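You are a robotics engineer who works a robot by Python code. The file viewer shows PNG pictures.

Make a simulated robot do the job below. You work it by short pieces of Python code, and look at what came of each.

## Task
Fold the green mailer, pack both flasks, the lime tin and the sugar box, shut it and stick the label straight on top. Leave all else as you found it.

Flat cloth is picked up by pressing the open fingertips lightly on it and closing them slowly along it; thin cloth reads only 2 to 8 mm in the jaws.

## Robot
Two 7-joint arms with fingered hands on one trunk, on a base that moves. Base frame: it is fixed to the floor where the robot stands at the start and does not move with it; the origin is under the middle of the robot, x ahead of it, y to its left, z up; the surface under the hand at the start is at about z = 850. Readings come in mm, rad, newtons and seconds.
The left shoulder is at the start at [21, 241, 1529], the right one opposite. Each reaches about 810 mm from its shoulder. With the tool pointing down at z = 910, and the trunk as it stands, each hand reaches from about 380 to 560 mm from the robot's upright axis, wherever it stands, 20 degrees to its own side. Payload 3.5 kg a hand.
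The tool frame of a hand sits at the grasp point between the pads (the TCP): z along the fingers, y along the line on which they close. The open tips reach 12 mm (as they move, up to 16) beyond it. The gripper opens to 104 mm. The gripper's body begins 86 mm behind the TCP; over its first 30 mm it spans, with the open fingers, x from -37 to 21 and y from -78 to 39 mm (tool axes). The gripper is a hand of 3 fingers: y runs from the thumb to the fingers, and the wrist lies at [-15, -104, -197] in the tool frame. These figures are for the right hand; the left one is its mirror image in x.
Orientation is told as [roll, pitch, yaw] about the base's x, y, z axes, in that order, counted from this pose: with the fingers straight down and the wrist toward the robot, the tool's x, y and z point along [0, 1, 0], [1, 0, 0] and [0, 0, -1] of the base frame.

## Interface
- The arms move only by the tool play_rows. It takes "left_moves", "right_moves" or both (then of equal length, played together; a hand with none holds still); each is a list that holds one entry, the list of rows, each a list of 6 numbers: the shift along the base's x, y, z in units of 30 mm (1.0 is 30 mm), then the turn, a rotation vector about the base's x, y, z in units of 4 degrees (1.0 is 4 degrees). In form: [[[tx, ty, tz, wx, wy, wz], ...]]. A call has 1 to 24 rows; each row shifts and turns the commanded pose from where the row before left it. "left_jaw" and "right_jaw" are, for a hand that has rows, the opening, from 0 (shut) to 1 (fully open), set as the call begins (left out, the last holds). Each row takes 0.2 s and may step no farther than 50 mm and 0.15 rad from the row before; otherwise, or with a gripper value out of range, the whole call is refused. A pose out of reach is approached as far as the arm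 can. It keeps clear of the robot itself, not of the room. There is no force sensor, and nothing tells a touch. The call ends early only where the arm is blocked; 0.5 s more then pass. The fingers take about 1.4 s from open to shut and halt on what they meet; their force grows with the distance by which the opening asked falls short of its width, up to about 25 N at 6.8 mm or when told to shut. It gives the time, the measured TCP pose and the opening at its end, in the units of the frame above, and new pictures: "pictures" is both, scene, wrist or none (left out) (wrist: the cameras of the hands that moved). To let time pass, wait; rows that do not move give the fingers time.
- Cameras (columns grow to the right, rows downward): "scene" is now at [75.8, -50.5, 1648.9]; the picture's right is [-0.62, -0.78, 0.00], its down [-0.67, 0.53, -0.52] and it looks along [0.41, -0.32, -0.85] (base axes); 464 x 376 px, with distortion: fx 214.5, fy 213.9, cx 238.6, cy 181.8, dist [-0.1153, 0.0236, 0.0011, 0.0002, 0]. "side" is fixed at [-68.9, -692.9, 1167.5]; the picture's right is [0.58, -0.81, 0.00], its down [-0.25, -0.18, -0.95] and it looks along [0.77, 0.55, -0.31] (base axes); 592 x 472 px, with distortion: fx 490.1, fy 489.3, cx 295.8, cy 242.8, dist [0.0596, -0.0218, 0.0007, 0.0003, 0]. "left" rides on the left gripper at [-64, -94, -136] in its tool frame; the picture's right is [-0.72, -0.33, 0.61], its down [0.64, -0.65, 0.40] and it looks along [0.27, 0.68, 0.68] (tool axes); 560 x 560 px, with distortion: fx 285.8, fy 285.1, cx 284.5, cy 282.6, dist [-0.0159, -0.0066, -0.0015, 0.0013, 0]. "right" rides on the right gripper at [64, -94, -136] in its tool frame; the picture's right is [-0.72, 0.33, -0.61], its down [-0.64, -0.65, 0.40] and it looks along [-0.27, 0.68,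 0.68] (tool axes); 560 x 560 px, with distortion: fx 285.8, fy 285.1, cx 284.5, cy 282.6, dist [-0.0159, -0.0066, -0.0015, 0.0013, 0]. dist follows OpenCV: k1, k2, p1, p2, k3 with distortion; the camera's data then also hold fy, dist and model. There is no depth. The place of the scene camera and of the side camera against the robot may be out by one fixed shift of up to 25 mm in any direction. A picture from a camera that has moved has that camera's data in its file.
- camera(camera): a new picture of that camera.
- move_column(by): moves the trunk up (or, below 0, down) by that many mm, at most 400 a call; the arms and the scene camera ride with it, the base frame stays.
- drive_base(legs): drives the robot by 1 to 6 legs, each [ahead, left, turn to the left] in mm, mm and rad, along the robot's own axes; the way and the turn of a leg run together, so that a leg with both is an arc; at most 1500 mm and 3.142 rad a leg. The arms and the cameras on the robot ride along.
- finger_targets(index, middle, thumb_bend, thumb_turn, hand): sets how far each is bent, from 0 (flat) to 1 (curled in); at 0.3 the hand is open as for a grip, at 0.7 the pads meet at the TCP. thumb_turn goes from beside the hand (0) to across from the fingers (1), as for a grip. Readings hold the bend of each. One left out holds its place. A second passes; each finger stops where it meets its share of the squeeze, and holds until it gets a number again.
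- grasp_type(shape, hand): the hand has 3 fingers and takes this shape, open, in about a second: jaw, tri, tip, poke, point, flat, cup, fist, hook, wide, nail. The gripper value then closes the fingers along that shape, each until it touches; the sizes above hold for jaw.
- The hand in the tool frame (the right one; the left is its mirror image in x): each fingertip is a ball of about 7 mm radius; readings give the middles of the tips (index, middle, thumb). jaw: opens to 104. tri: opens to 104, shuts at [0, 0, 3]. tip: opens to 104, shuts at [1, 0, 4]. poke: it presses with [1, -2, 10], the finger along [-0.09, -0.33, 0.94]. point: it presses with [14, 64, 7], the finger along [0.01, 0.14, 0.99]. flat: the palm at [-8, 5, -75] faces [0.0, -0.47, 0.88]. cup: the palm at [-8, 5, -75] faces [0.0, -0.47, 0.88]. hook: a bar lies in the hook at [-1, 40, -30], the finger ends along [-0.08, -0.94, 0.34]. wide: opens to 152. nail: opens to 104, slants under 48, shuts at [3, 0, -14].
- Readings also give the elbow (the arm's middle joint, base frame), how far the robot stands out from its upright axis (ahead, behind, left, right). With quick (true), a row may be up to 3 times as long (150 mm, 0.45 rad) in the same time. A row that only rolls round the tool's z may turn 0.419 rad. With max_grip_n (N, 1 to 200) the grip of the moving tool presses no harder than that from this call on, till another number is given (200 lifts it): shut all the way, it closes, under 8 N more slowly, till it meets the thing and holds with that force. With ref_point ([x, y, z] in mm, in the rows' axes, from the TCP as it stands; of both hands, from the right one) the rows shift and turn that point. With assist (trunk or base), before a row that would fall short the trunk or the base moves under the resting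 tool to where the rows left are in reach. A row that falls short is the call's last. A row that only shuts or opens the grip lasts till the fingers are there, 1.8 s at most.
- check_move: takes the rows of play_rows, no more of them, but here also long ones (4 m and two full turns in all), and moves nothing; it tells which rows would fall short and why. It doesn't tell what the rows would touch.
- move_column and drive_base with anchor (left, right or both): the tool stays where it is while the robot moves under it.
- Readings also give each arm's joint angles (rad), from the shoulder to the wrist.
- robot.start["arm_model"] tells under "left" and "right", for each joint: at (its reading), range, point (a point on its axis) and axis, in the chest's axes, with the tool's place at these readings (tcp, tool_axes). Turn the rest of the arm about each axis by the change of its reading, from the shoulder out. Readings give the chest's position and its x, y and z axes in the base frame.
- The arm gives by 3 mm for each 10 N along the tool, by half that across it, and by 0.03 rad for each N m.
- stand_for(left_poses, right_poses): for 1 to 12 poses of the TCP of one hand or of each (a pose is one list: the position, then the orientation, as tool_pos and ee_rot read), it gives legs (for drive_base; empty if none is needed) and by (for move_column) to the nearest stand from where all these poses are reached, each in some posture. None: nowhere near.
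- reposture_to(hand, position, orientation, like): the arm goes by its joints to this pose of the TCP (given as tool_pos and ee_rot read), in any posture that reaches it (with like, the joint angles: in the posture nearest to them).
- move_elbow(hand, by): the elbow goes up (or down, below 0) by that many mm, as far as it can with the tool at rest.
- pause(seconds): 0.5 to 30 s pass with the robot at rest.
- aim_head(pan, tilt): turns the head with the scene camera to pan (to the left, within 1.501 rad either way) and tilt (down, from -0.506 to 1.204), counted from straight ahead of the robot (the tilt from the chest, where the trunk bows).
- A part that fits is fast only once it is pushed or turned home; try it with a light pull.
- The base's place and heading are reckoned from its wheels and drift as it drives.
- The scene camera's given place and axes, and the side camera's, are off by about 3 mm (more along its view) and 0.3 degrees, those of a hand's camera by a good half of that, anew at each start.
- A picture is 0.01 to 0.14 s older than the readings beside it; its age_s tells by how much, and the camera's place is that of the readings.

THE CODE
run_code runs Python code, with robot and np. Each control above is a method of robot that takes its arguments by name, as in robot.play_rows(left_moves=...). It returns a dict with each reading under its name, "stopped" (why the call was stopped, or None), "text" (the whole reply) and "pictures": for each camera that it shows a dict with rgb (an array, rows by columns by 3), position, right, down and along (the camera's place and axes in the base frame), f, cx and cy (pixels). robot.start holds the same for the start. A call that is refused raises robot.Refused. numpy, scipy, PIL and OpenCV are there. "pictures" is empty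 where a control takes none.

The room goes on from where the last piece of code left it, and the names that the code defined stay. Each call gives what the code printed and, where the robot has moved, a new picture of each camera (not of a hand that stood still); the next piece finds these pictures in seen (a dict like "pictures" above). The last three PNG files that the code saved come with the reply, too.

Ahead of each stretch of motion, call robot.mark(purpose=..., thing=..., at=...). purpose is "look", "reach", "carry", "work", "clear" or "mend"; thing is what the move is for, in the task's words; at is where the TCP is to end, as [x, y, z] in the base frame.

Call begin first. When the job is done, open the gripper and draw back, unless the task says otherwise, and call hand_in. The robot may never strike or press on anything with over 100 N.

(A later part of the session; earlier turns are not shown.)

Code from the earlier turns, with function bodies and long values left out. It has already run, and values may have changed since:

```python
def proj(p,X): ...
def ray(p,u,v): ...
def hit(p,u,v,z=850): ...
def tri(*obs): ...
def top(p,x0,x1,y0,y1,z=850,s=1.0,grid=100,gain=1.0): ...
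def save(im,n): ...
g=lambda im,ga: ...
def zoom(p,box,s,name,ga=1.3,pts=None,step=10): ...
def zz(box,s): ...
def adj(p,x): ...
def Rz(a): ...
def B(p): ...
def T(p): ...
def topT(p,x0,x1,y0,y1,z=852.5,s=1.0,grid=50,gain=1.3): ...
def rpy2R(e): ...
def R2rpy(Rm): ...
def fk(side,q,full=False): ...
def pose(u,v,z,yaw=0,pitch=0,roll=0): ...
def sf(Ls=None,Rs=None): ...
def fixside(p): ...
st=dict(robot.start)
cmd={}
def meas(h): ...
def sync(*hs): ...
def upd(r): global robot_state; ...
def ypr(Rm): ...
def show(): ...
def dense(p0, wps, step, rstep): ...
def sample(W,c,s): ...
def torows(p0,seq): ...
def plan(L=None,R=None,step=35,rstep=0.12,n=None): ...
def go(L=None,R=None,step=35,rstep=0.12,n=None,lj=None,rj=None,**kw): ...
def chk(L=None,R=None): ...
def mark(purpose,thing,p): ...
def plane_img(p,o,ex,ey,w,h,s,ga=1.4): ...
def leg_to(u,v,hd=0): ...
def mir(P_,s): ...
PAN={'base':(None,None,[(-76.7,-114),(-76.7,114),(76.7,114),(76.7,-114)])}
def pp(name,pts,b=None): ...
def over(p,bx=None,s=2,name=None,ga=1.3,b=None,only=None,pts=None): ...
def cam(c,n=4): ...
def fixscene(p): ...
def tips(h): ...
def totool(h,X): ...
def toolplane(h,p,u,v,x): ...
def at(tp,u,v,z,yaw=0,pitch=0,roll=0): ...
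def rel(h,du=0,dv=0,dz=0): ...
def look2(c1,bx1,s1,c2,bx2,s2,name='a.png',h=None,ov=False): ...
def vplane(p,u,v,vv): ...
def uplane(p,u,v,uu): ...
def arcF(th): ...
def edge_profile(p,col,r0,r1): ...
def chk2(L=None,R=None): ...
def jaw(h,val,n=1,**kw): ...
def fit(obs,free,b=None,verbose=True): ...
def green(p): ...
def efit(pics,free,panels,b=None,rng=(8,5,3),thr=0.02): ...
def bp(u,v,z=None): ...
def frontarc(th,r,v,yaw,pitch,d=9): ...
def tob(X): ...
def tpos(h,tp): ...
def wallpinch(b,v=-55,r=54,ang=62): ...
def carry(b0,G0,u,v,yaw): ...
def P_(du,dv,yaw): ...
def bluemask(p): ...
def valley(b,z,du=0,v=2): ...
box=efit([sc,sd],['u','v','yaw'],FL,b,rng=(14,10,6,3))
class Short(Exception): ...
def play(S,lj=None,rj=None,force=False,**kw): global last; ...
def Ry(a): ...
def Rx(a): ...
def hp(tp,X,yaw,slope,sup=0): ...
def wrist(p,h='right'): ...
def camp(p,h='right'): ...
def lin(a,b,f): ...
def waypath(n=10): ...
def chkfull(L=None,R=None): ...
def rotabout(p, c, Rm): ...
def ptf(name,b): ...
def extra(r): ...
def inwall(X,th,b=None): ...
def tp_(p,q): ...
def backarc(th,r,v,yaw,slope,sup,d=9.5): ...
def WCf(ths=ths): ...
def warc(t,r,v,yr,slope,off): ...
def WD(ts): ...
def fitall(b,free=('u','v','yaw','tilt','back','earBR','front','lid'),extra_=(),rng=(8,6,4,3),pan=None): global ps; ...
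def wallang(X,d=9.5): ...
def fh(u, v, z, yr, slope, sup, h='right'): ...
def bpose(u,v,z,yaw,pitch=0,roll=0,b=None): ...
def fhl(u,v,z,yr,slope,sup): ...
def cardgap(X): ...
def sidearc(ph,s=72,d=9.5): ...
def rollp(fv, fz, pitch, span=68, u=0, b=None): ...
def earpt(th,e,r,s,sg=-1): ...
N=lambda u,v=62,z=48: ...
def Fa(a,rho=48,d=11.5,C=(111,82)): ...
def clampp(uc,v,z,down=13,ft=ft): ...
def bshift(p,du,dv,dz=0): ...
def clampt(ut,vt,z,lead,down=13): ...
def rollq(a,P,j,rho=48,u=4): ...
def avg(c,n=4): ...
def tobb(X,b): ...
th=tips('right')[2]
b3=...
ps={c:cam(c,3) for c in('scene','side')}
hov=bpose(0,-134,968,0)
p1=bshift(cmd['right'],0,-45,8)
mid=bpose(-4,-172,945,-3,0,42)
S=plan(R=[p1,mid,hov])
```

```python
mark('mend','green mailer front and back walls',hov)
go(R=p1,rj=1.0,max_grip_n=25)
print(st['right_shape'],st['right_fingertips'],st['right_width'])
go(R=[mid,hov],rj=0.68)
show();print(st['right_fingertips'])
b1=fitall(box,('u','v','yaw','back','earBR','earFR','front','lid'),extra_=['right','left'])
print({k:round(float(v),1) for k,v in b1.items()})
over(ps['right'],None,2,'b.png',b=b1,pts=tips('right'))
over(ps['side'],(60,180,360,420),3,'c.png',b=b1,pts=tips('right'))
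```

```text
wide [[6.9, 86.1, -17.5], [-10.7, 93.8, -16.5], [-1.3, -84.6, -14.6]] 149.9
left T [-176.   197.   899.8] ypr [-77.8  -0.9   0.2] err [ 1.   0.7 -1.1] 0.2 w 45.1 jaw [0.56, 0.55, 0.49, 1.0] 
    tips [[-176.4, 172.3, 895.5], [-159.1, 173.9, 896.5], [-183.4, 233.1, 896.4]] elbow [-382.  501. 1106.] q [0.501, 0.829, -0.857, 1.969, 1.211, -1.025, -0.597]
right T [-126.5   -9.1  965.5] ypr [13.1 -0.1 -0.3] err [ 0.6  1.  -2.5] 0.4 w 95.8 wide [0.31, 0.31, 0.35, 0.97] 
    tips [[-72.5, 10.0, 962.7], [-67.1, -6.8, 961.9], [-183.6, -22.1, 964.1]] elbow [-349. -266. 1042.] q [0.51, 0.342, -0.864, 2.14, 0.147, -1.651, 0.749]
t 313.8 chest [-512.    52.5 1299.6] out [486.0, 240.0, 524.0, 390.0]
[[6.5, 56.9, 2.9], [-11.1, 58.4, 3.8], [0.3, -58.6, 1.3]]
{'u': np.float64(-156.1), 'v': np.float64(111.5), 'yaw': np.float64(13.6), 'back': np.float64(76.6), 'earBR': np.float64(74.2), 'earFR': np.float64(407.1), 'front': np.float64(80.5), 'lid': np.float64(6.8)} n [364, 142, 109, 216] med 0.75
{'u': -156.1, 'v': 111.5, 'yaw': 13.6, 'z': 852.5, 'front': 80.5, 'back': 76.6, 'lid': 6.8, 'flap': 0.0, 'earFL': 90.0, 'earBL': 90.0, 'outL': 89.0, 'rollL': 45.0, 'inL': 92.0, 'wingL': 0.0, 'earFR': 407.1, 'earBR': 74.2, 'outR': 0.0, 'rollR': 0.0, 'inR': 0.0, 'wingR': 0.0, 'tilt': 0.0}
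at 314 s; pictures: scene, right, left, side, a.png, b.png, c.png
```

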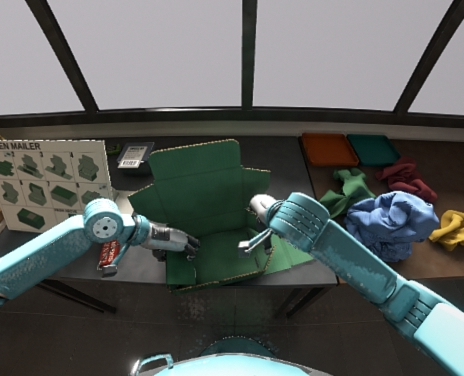

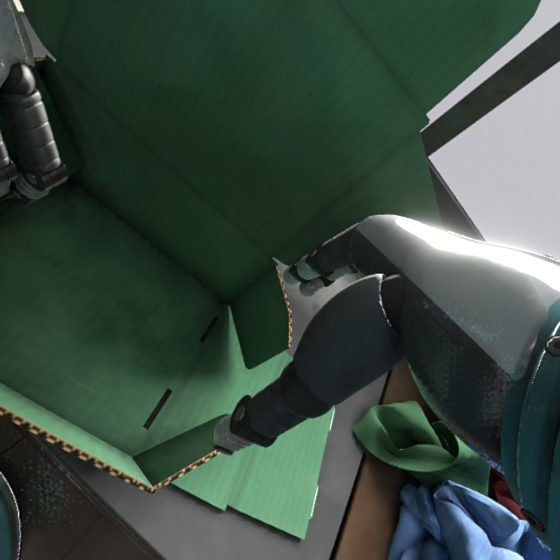

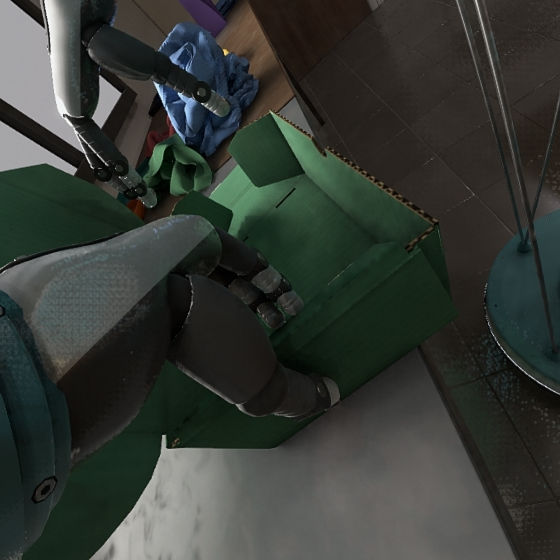

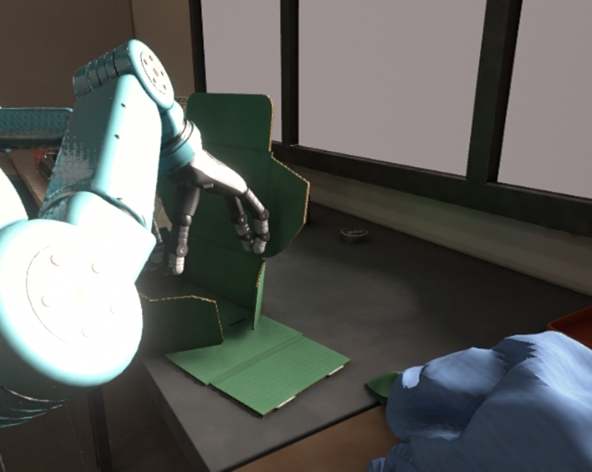

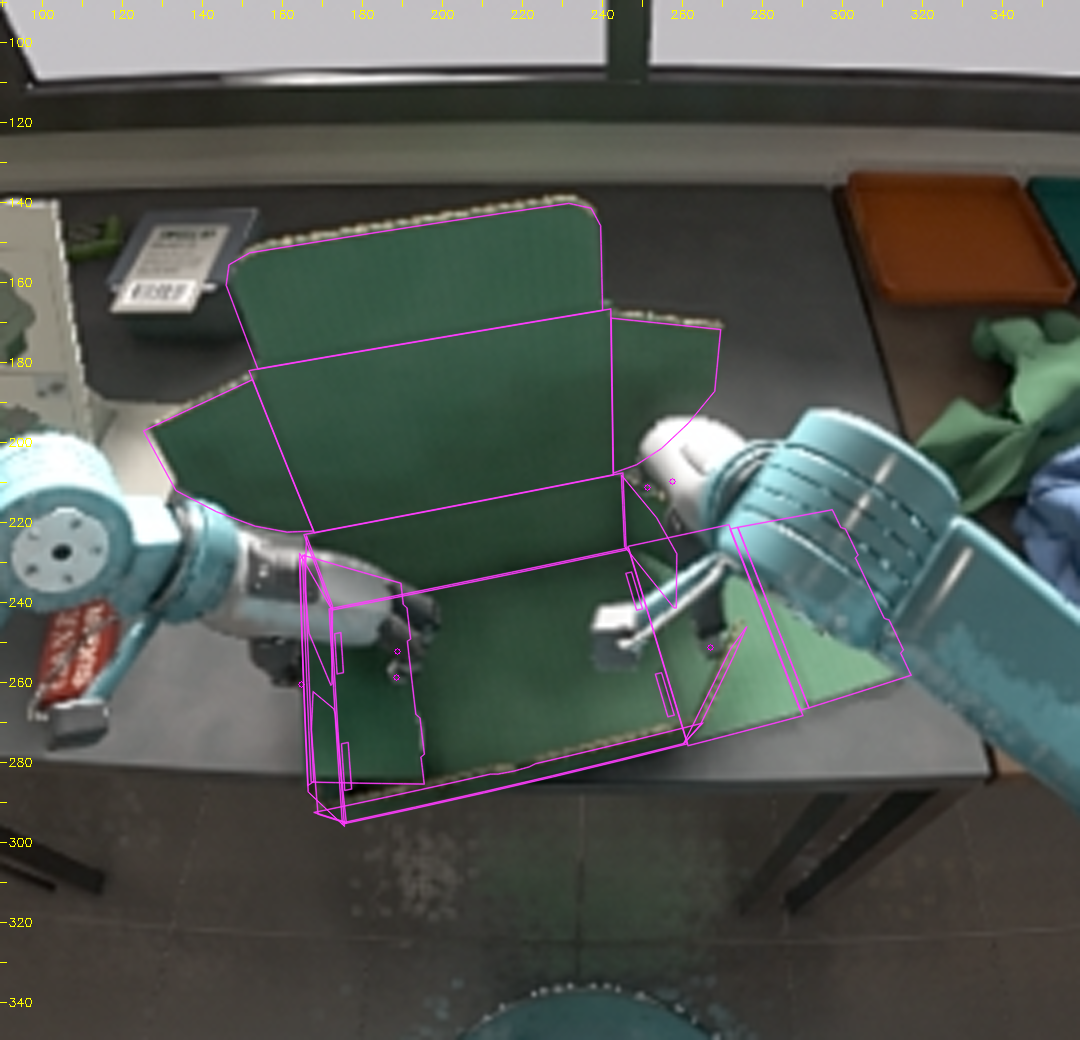

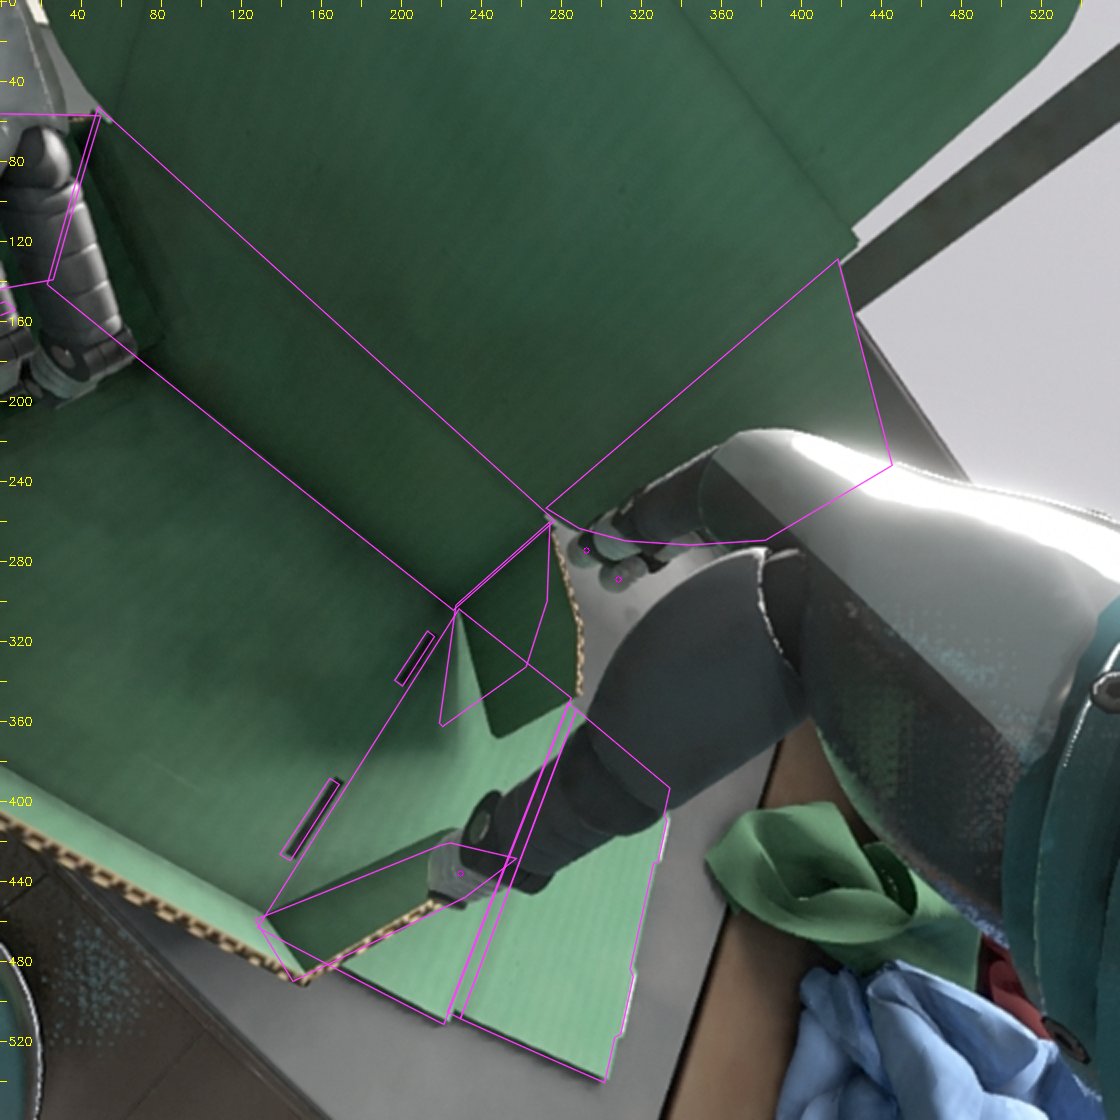

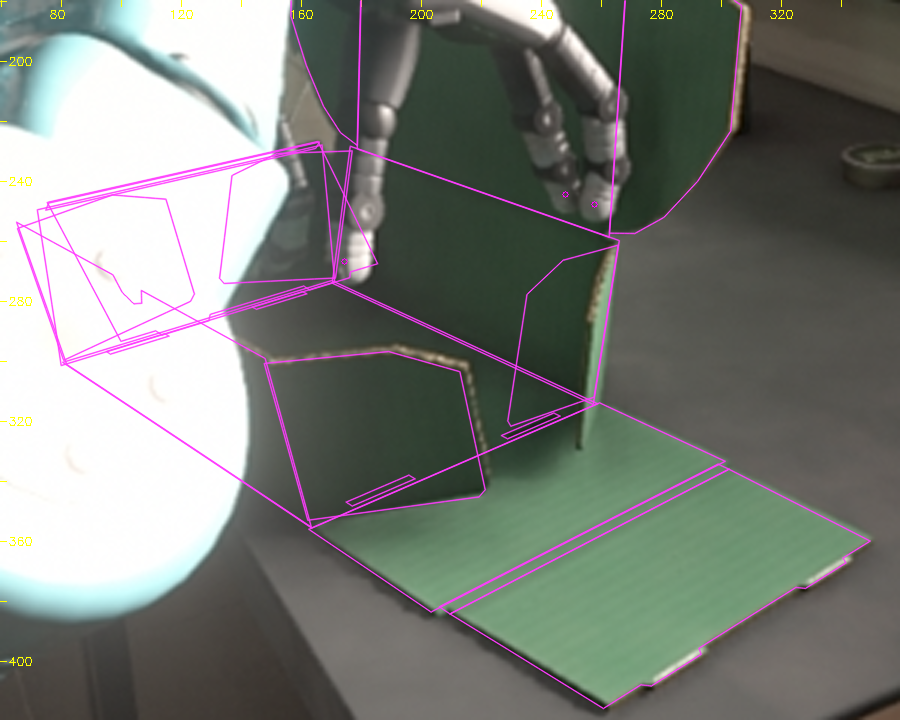

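```python
b0=dict(b1);b0.update(earBR=53,earFR=47,lid=1,back=79)
b1=efit([ps['scene'],ps['side'],ps['right'],ps['left']],['u','v','yaw','back','earBR','earFR','front','lid'],['base','front','back','lid','flap','earFR','earBR','outR','inR','wingR'],b0,rng=(5,4,3,2))
print({k:round(float(v),1) for k,v in b1.items()})
over(ps['right'],(100,220,400,560),3,'b.png',b=b1,pts=tips('right'))
over(ps['side'],(120,220,360,420),4,'c.png',b=b1,pts=tips('right'))
over(ps['left'],(140,80,480,460),3,'a.png',b=b1,pts=np.vstack([tips('left'),tips('right')]))
for h in('left','right'): print([tobb(t,b1).round(1).tolist() for t in tips(h)])
```

```text
{'u': np.float64(-156.0), 'v': np.float64(111.2), 'yaw': np.float64(13.7), 'back': np.float64(81.4), 'earBR': np.float64(48.2), 'earFR': np.float64(46.6), 'front': np.float64(80.5), 'lid': np.float64(-0.1)} n [214, 113, 94, 128] med 0.55
{'u': -156.0, 'v': 111.2, 'yaw': 13.7, 'z': 852.5, 'front': 80.5, 'back': 81.4, 'lid': -0.1, 'flap': 0.0, 'earFL': 90.0, 'earBL': 90.0, 'outL': 89.0, 'rollL': 45.0, 'inL': 92.0, 'wingL': 0.0, 'earFR': 46.6, 'earBR': 48.2, 'outR': 0.0, 'rollR': 0.0, 'inR': 0.0, 'wingR': 0.0, 'tilt': 0.0}
[[-5.4, 64.1, 44.0], [11.8, 61.6, 45.0], [2.1, 124.9, 44.9]]
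[[57.2, -118.1, 111.2], [58.6, -135.7, 110.4], [-58.3, -123.1, 112.6]]
at 314 s; pictures: b.png, c.png, a.png
```

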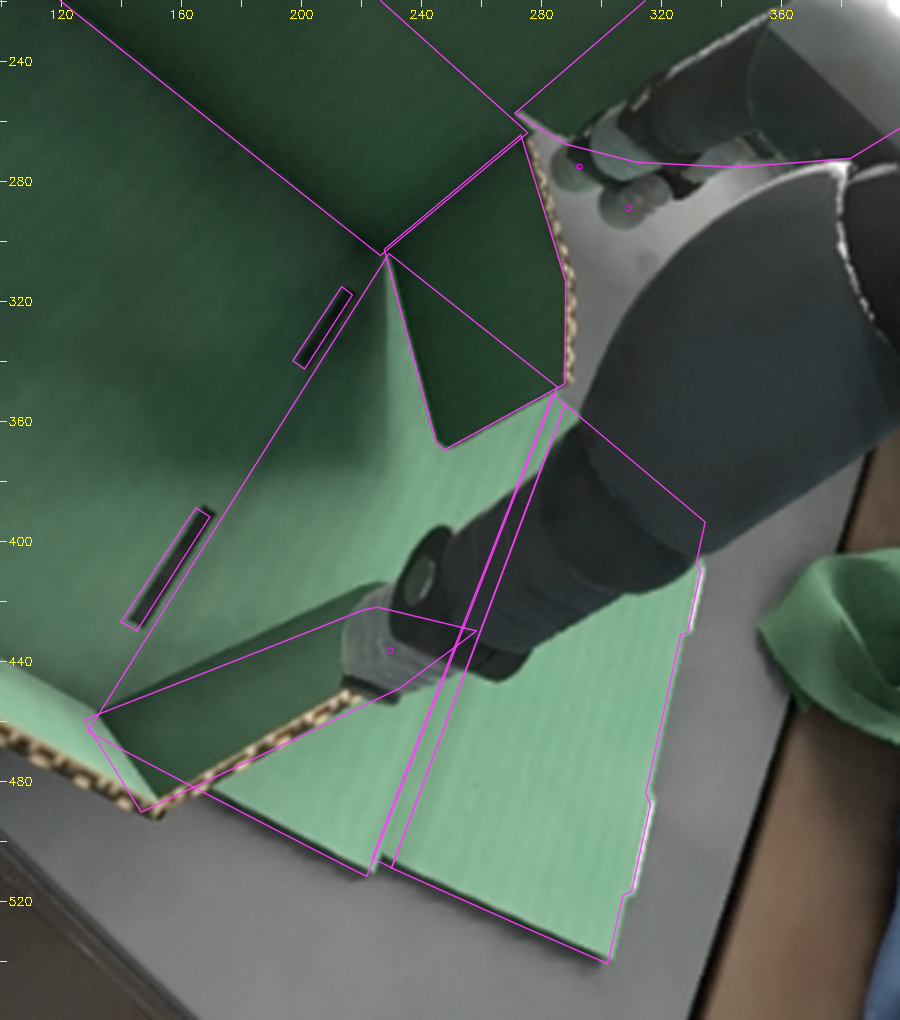

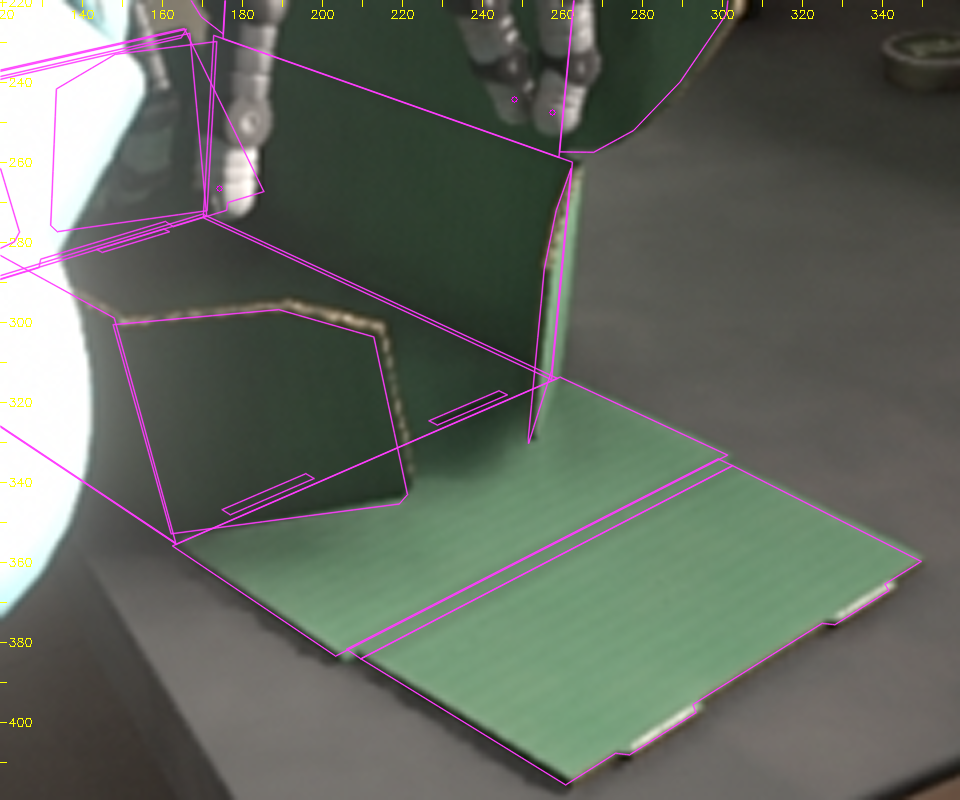

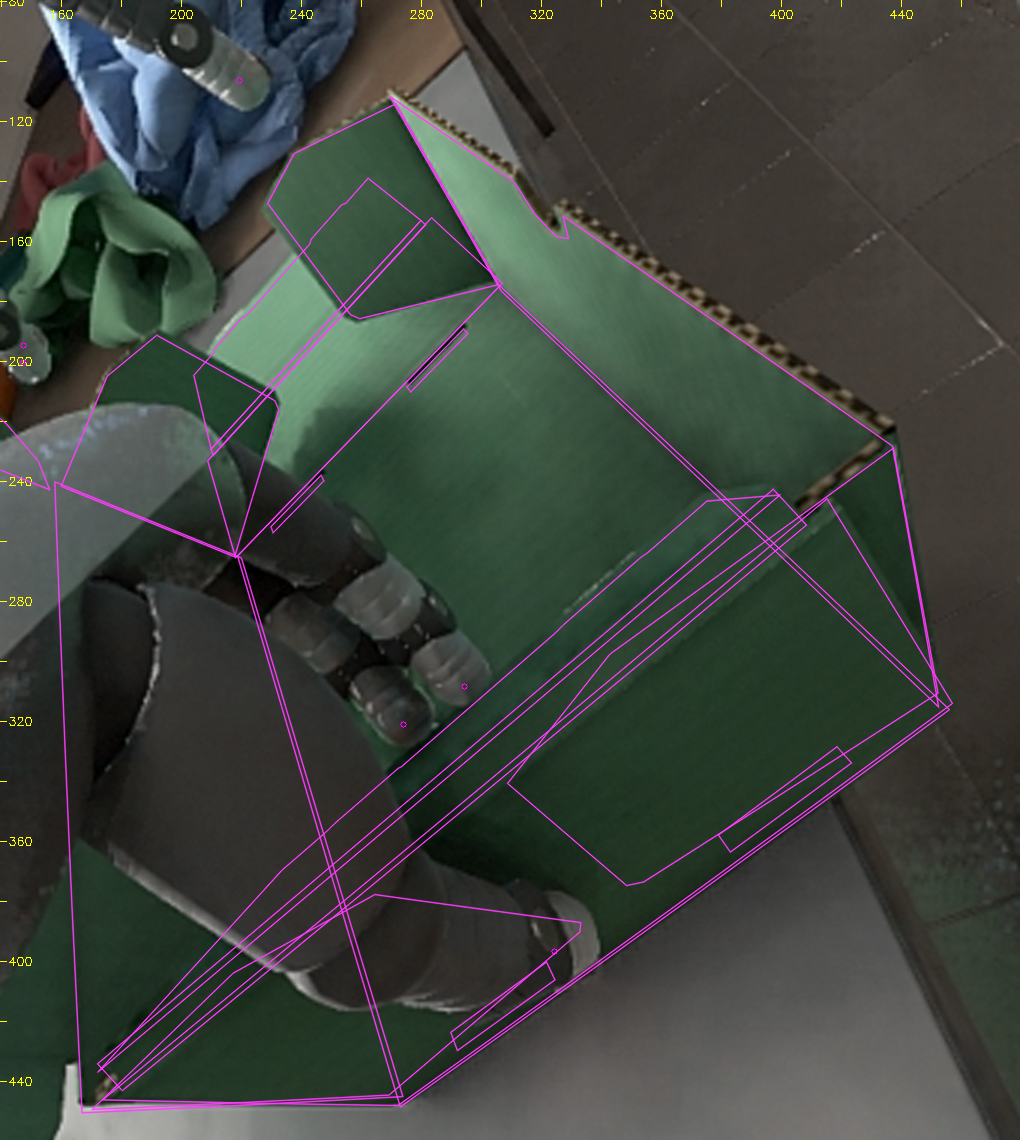

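```python
box.update({k:float(b1[k]) for k in('u','v','yaw','back','front','earBR','earFR','lid')})
def edgeB(s,b=None): return pp('earBR',[154.5-2.5*s/47,-112-s,-1.25],b)
def edgeF(s,b=None): return pp('earFR',[-154+2*s/47,-112-s,-1.25],b)
for s in(30,34,37,40): print(s,tobb(edgeB(s),box).round(1),tobb(edgeF(s),box).round(1),np.linalg.norm(edgeB(s)-edgeF(s)).round(1))
def twopt(tA,tB,A,Bp):
    # pose with tool points tA,tB over table points A,Bp (yaw and pitch free)
    def f(x):
        p=pose(*x[:3],x[3],x[4],0);d=np.r_[tp_(p,tA)-A,tp_(p,tB)-Bp];return d
    from scipy.optimize import least_squares
    r=least_squares(f,np.r_[(A+Bp)/2,box['yaw'],0]);return pose(*r.x[:3],r.x[3],r.x[4],0),r.x,r.fun
tI=np.array([6.5,61,1.]);tT=np.array([0.3,-62.5,0.])
P,x,f=twopt(tI,tT,edgeB(38)+[0,0,7],edgeF(38)+[0,0,7]);print(x.round(1),f.round(1))
pre=(P[0]+[0,0,8],P[1])
mark('reach','green mailer ears',P)
go(R=pre,rj=0.735,step=18)
show();print(st['right_fingertips'])
print([tobb(t,box).round(1).tolist() for t in tips('right')])
ps={c:cam(c,3) for c in('scene','side')}
for c in ('left','right'): ps[c]=cam(c,2)
tt=tips('right');pts=np.vstack([tt,tt-[0,0,13]])
over(ps['right'],(180,240,340,500),4,'b.png',only=['earBR','earFR'],pts=pts)
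over(ps['side'],(140,240,300,360),6,'c.png',only=['earBR','earFR'],pts=pts)
over(ps['left'],(120,80,320,280),5,'a.png',only=['earBR','earFR'],pts=pts)
```

```text
30 [  66.2 -132.2   78.7] [ -67.9 -132.8   78.6] 134.1
34 [  63.2 -134.9   78.9] [ -65.  -135.5   78.9] 128.2
37 [  61.  -136.9   79.1] [ -62.9 -137.6   79.1] 123.8
40 [  58.7 -138.9   79.3] [ -60.7 -139.7   79.3] 119.4
[-1.230e+02 -2.620e+01  9.382e+02  1.110e+01 -4.000e-01] [ 0.6  0.2 -0.  -0.6 -0.2  0. ]
left T [-176.1  197.2  899.8] ypr [-77.6  -0.9   0.2] err [ 1.   0.9 -1.1] 0.3 w 45.1 jaw [0.56, 0.55, 0.49, 1.0] 
    tips [[-176.4, 172.5, 895.5], [-159.2, 174.1, 896.5], [-183.6, 233.3, 896.4]] elbow [-382.  501. 1106.] q [0.501, 0.829, -0.857, 1.969, 1.211, -1.025, -0.599]
right T [-124.2  -23.2  944.5] ypr [11.3 -0.7 -0.3] err [-1.1  3.  -1.7] 0.4 w 109.1 wide [0.29, 0.28, 0.38, 0.98] 
    tips [[-67.1, -7.2, 942.1], [-60.1, -21.6, 943.3], [-187.7, -35.8, 943.9]] elbow [-364. -281. 1039.] q [0.457, 0.386, -0.852, 2.119, 0.119, -1.573, 0.766]
t 315.1 chest [-512.    52.6 1299.6] out [491.0, 240.0, 524.0, 404.0]
[[4.5, 59.0, 3.1], [-11.0, 63.1, 2.0], [0.1, -64.8, -0.2]]
[[58.4, -136.1, 90.6], [61.8, -151.8, 91.8], [-65.5, -135.4, 92.4]]
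at 315 s; pictures: scene, right, side, b.png, c.png, a.png
```

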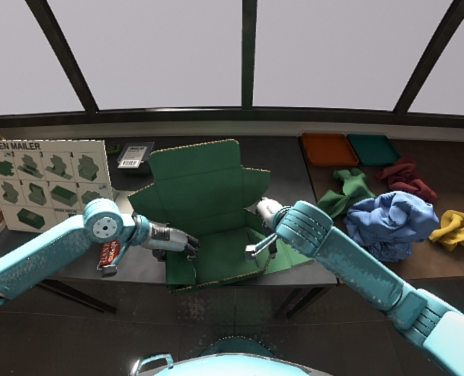

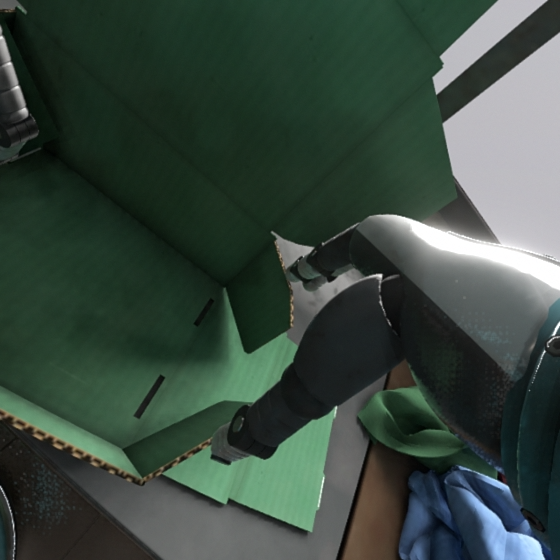

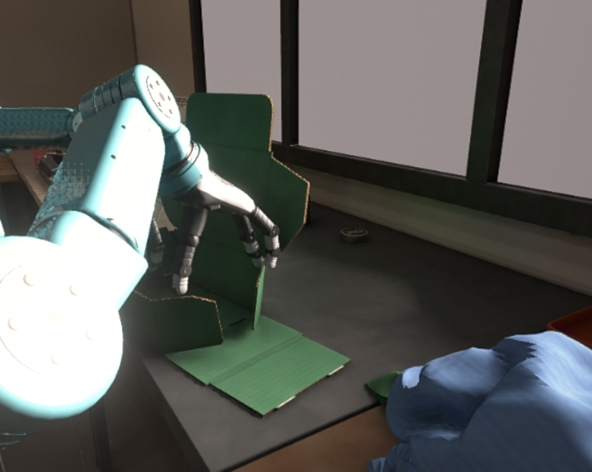

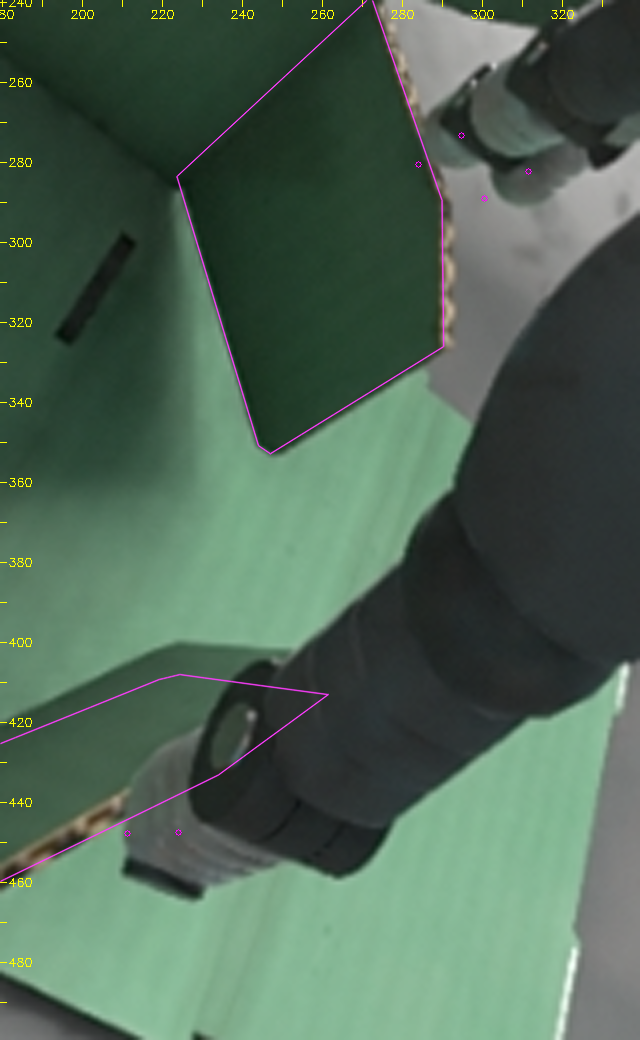

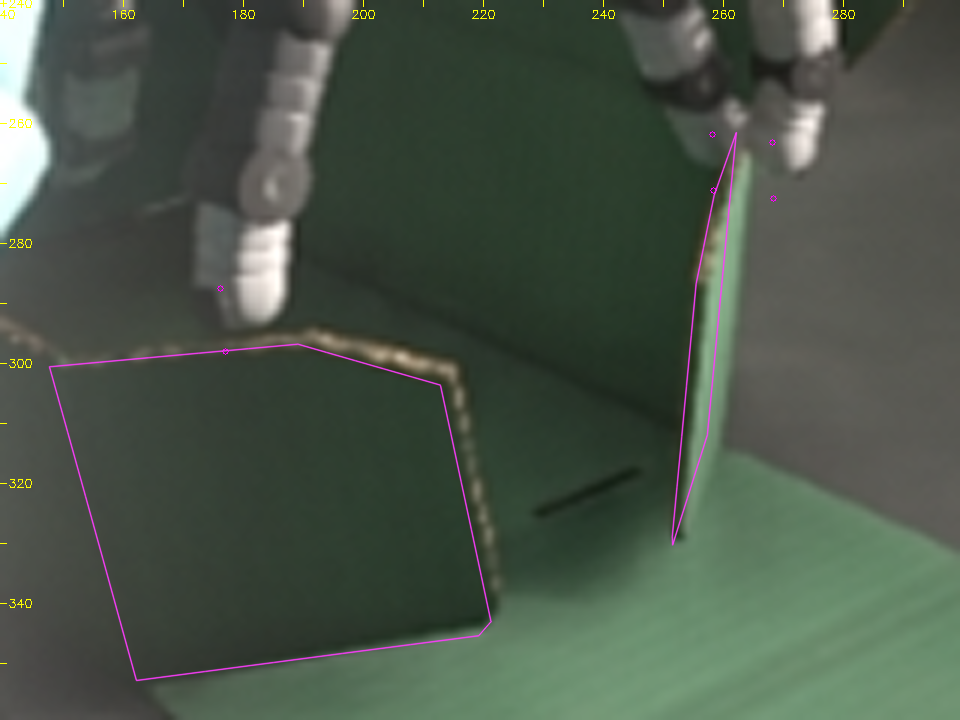

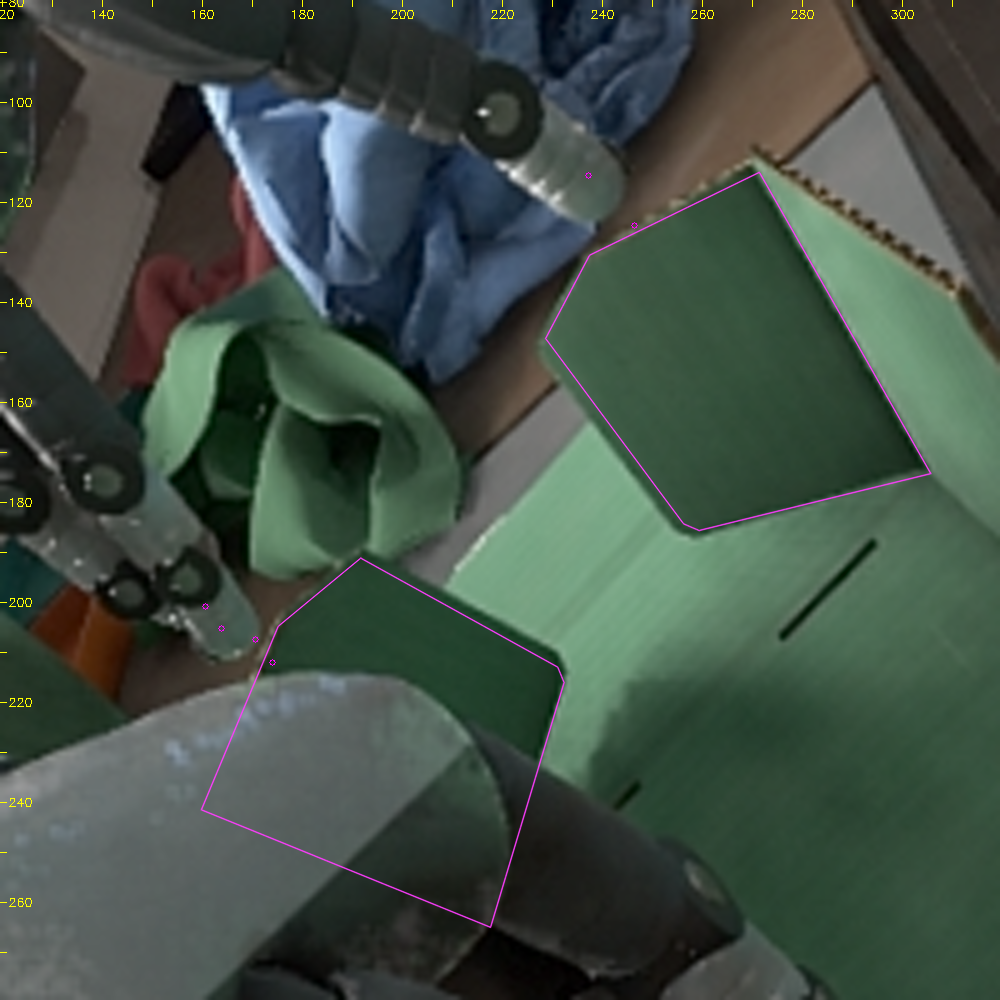

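```python
mark('work','green mailer front and back walls',P)
q1=bshift(cmd['right'],3.7,0,-2);q2=bshift(q1,0,0,-10)
L1=bshift(cmd['left'],0,0,4)
play({'right':[q1,bshift(q1,0,0,-5),q2,q2],'left':[cmd['left'],cmd['left'],cmd['left'],L1]})
show()
def snap3(bR=(180,220,340,500),bS=(140,240,300,360),bL=(120,80,460,460),only=['earBR','earFR','front','back'],b=None):
    global ps
    ps={c:cam(c,3) for c in('scene','side')}
    for c in ('left','right'): ps[c]=cam(c,2)
    tt=np.vstack([tips('right'),tips('left')])
    over(ps['right'],bR,3,'b.png',only=only,pts=tt,b=b)
    over(ps['side'],bS,5,'c.png',only=only,pts=tt,b=b)
    over(ps['left'],bL,3,'a.png',only=only,pts=tt,b=b)
    for h in('left','right'): print(h,[tobb(t,b or box).round(1).tolist() for t in tips(h)])
snap3()
```

```text
left T [-177.7  196.6  904.4] ypr [-77.6  -0.9   0.3] err [-0.6  0.3 -0.5] 0.4 w 45.1 jaw [0.56, 0.55, 0.49, 1.0] 
    tips [[-178.0, 171.9, 900.1], [-160.8, 173.6, 901.1], [-185.2, 232.7, 901.0]] elbow [-385.  504. 1109.] q [0.503, 0.834, -0.853, 1.984, 1.21, -1.031, -0.585]
right T [-119.   -25.1  935.8] ypr [11.4 -0.5 -0.2] err [0.4 0.2 1.6] 0.3 w 114.0 wide [0.31, 0.31, 0.35, 0.98] 
    tips [[-60.3, -7.4, 936.4], [-58.4, -24.5, 933.6], [-169.0, -36.3, 933.1]] elbow [-363. -282. 1042.] q [0.456, 0.384, -0.852, 2.084, 0.12, -1.539, 0.759]
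t 317.0 chest [-512.    52.6 1299.6] out [495.0, 240.0, 525.0, 404.0]
left [[-7.0, 64.2, 48.6], [10.1, 61.7, 49.6], [0.3, 124.9, 49.5]]
right [[65.0, -137.9, 84.9], [62.8, -155.0, 82.1], [-47.5, -140.3, 81.6]]
at 317 s; pictures: scene, right, left, side, b.png, c.png, a.png
```

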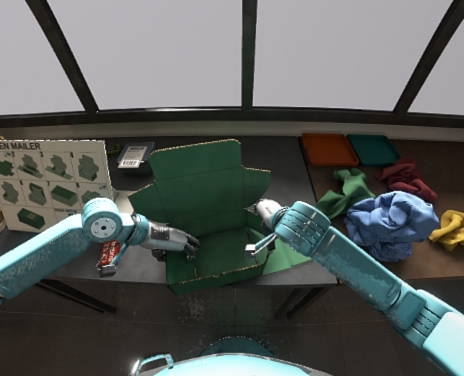

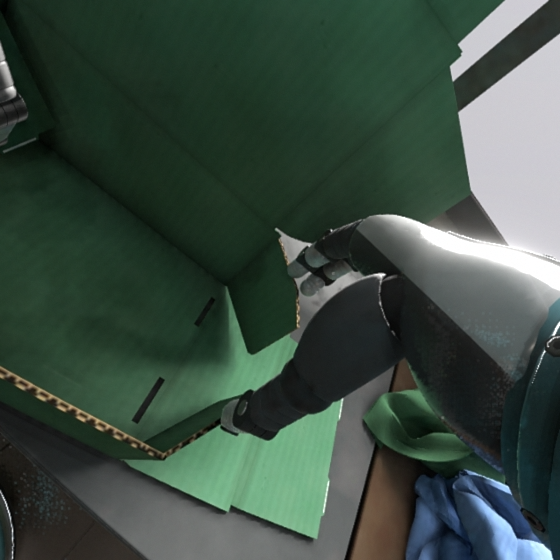

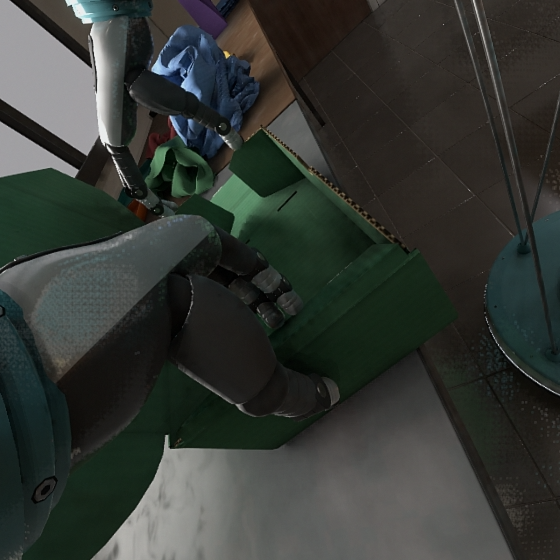

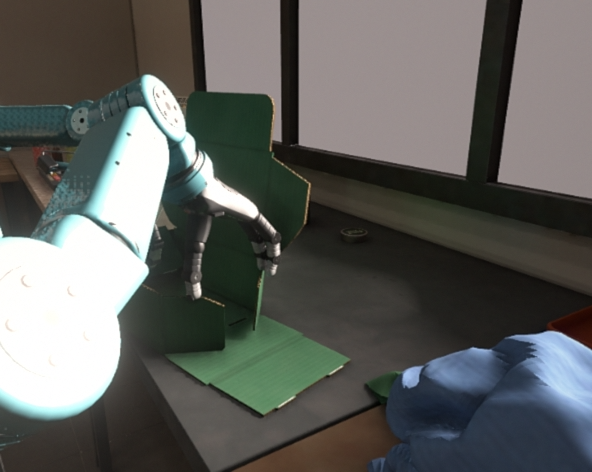

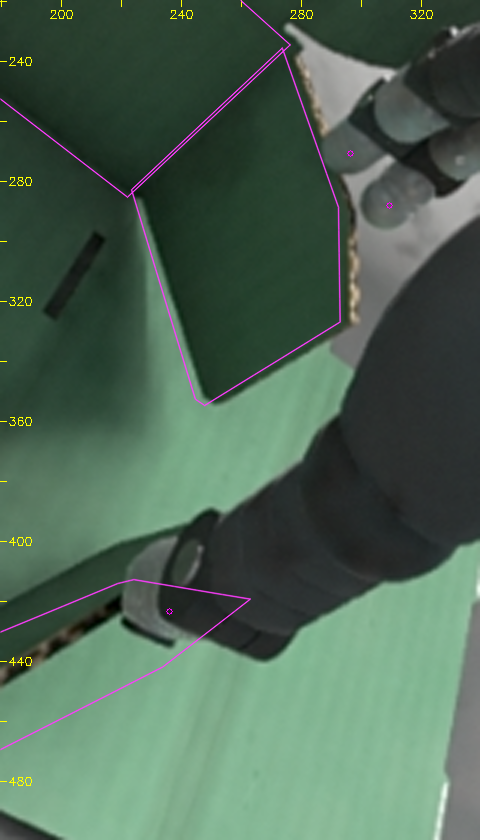

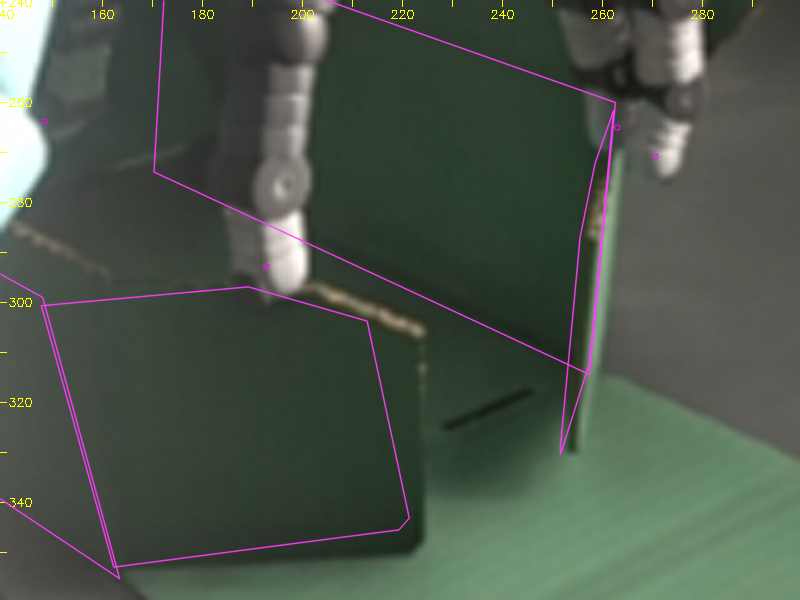

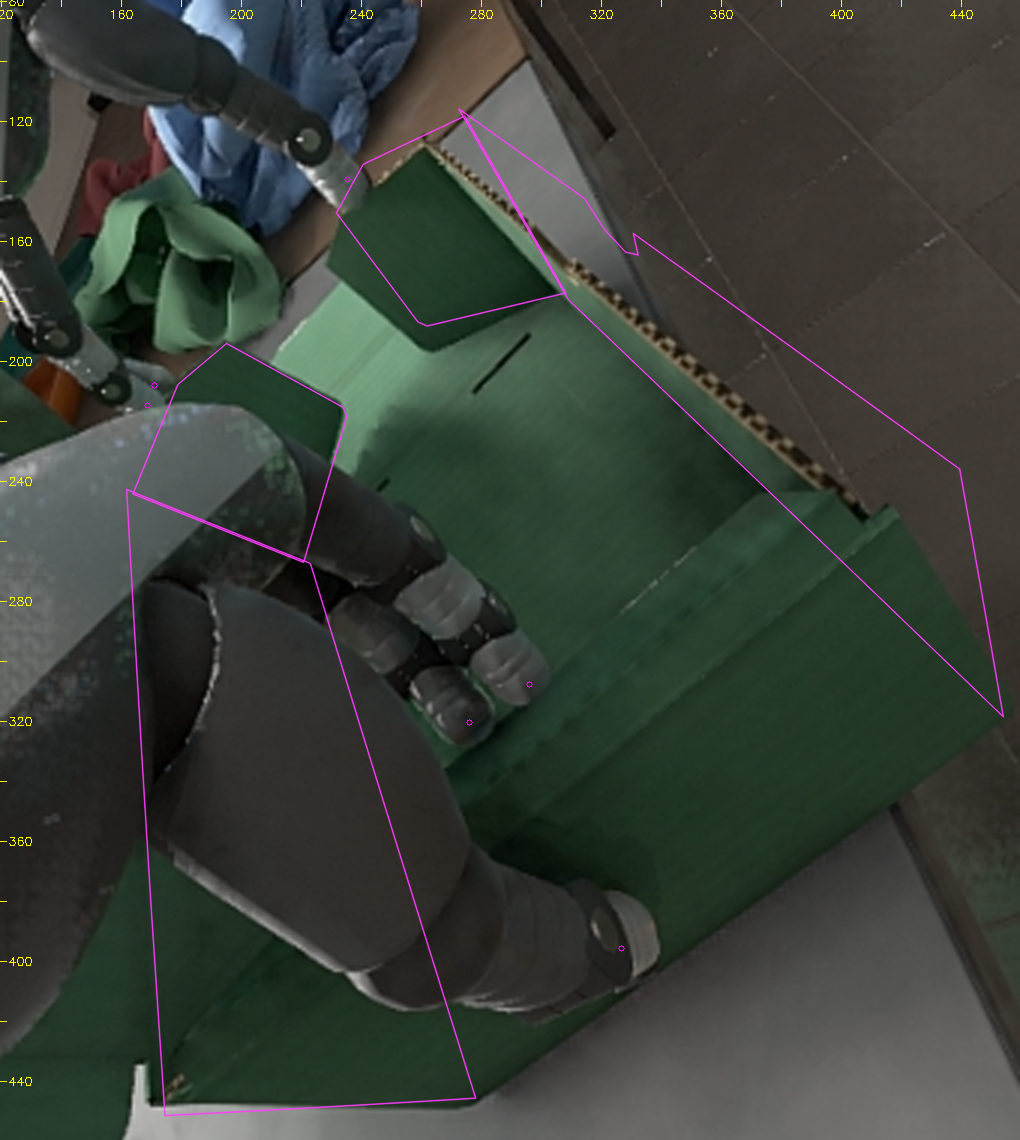

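```python
c=tips('right')[2]
Rr=Rz(np.radians(box['yaw']))@Ry(2.0)@Rz(np.radians(box['yaw'])).T
q=bshift(rotabout(cmd['right'],c,Rr),-4,0,0)
print(tobb(tp_(cmd['right'],tI),box).round(1),tobb(tp_(q,tI),box).round(1))
go(R=q)
print([tobb(t,box).round(1).tolist() for t in tips('right')],st['right_bend'])
upd(robot.finger_targets(hand='right',index=0.41))
show()
snap3()
b1=efit([ps['scene'],ps['side'],ps['right'],ps['left']],['u','v','yaw','back','earBR','earFR','front','lid'],['base','front','back','lid','flap','earFR','earBR','outR','inR','wingR'],dict(box,front=90,back=85),rng=(8,5,4,3,2))
```

```text
[  64.6 -137.5   82.1] [  60.5 -137.5   78.2]
[[64.5, -136.8, 84.4], [62.3, -154.5, 81.6], [-58.6, -139.7, 84.1]] [0.28, 0.29, 0.38, 0.99]
left T [-178.   196.6  904.5] ypr [-77.6  -0.9   0.3] err [-1.   0.3 -0.4] 0.4 w 45.2 jaw [0.56, 0.55, 0.49, 1.0] 
    tips [[-178.3, 171.9, 900.2], [-161.1, 173.6, 901.2], [-185.5, 232.7, 901.1]] elbow [-382.  504. 1106.] q [0.503, 0.834, -0.853, 1.984, 1.211, -1.031, -0.585]
right T [-122.2  -25.2  936.5] ypr [11.4  0.6 -0.2] err [1.  1.  4.1] 1.0 w 109.3 fingers [0.3, 0.28, 0.38, 0.98] 
    tips [[-64.0, -6.7, 935.0], [-58.4, -23.6, 933.9], [-184.8, -39.1, 937.2]] elbow [-363. -281. 1040.] q [0.456, 0.386, -0.846, 2.089, 0.134, -1.557, 0.756]
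t 319.1 chest [-512.4   52.5 1299.6] out [493.0, 240.0, 525.0, 404.0]
left [[-7.3, 64.2, 48.7], [9.8, 61.8, 49.7], [0.0, 125.0, 49.6]]
right [[61.6, -136.3, 83.5], [63.0, -154.1, 82.4], [-63.5, -139.3, 85.7]]
{'u': np.float64(-156.5), 'v': np.float64(110.3), 'yaw': np.float64(13.9), 'back': np.float64(85.4), 'earBR': np.float64(41.7), 'earFR': np.float64(42.9), 'front': np.float64(81.9), 'lid': np.float64(1.5)} n [236, 120, 74, 127] med 0.53
at 319 s; pictures: scene, right, side, b.png, c.png, a.png
```

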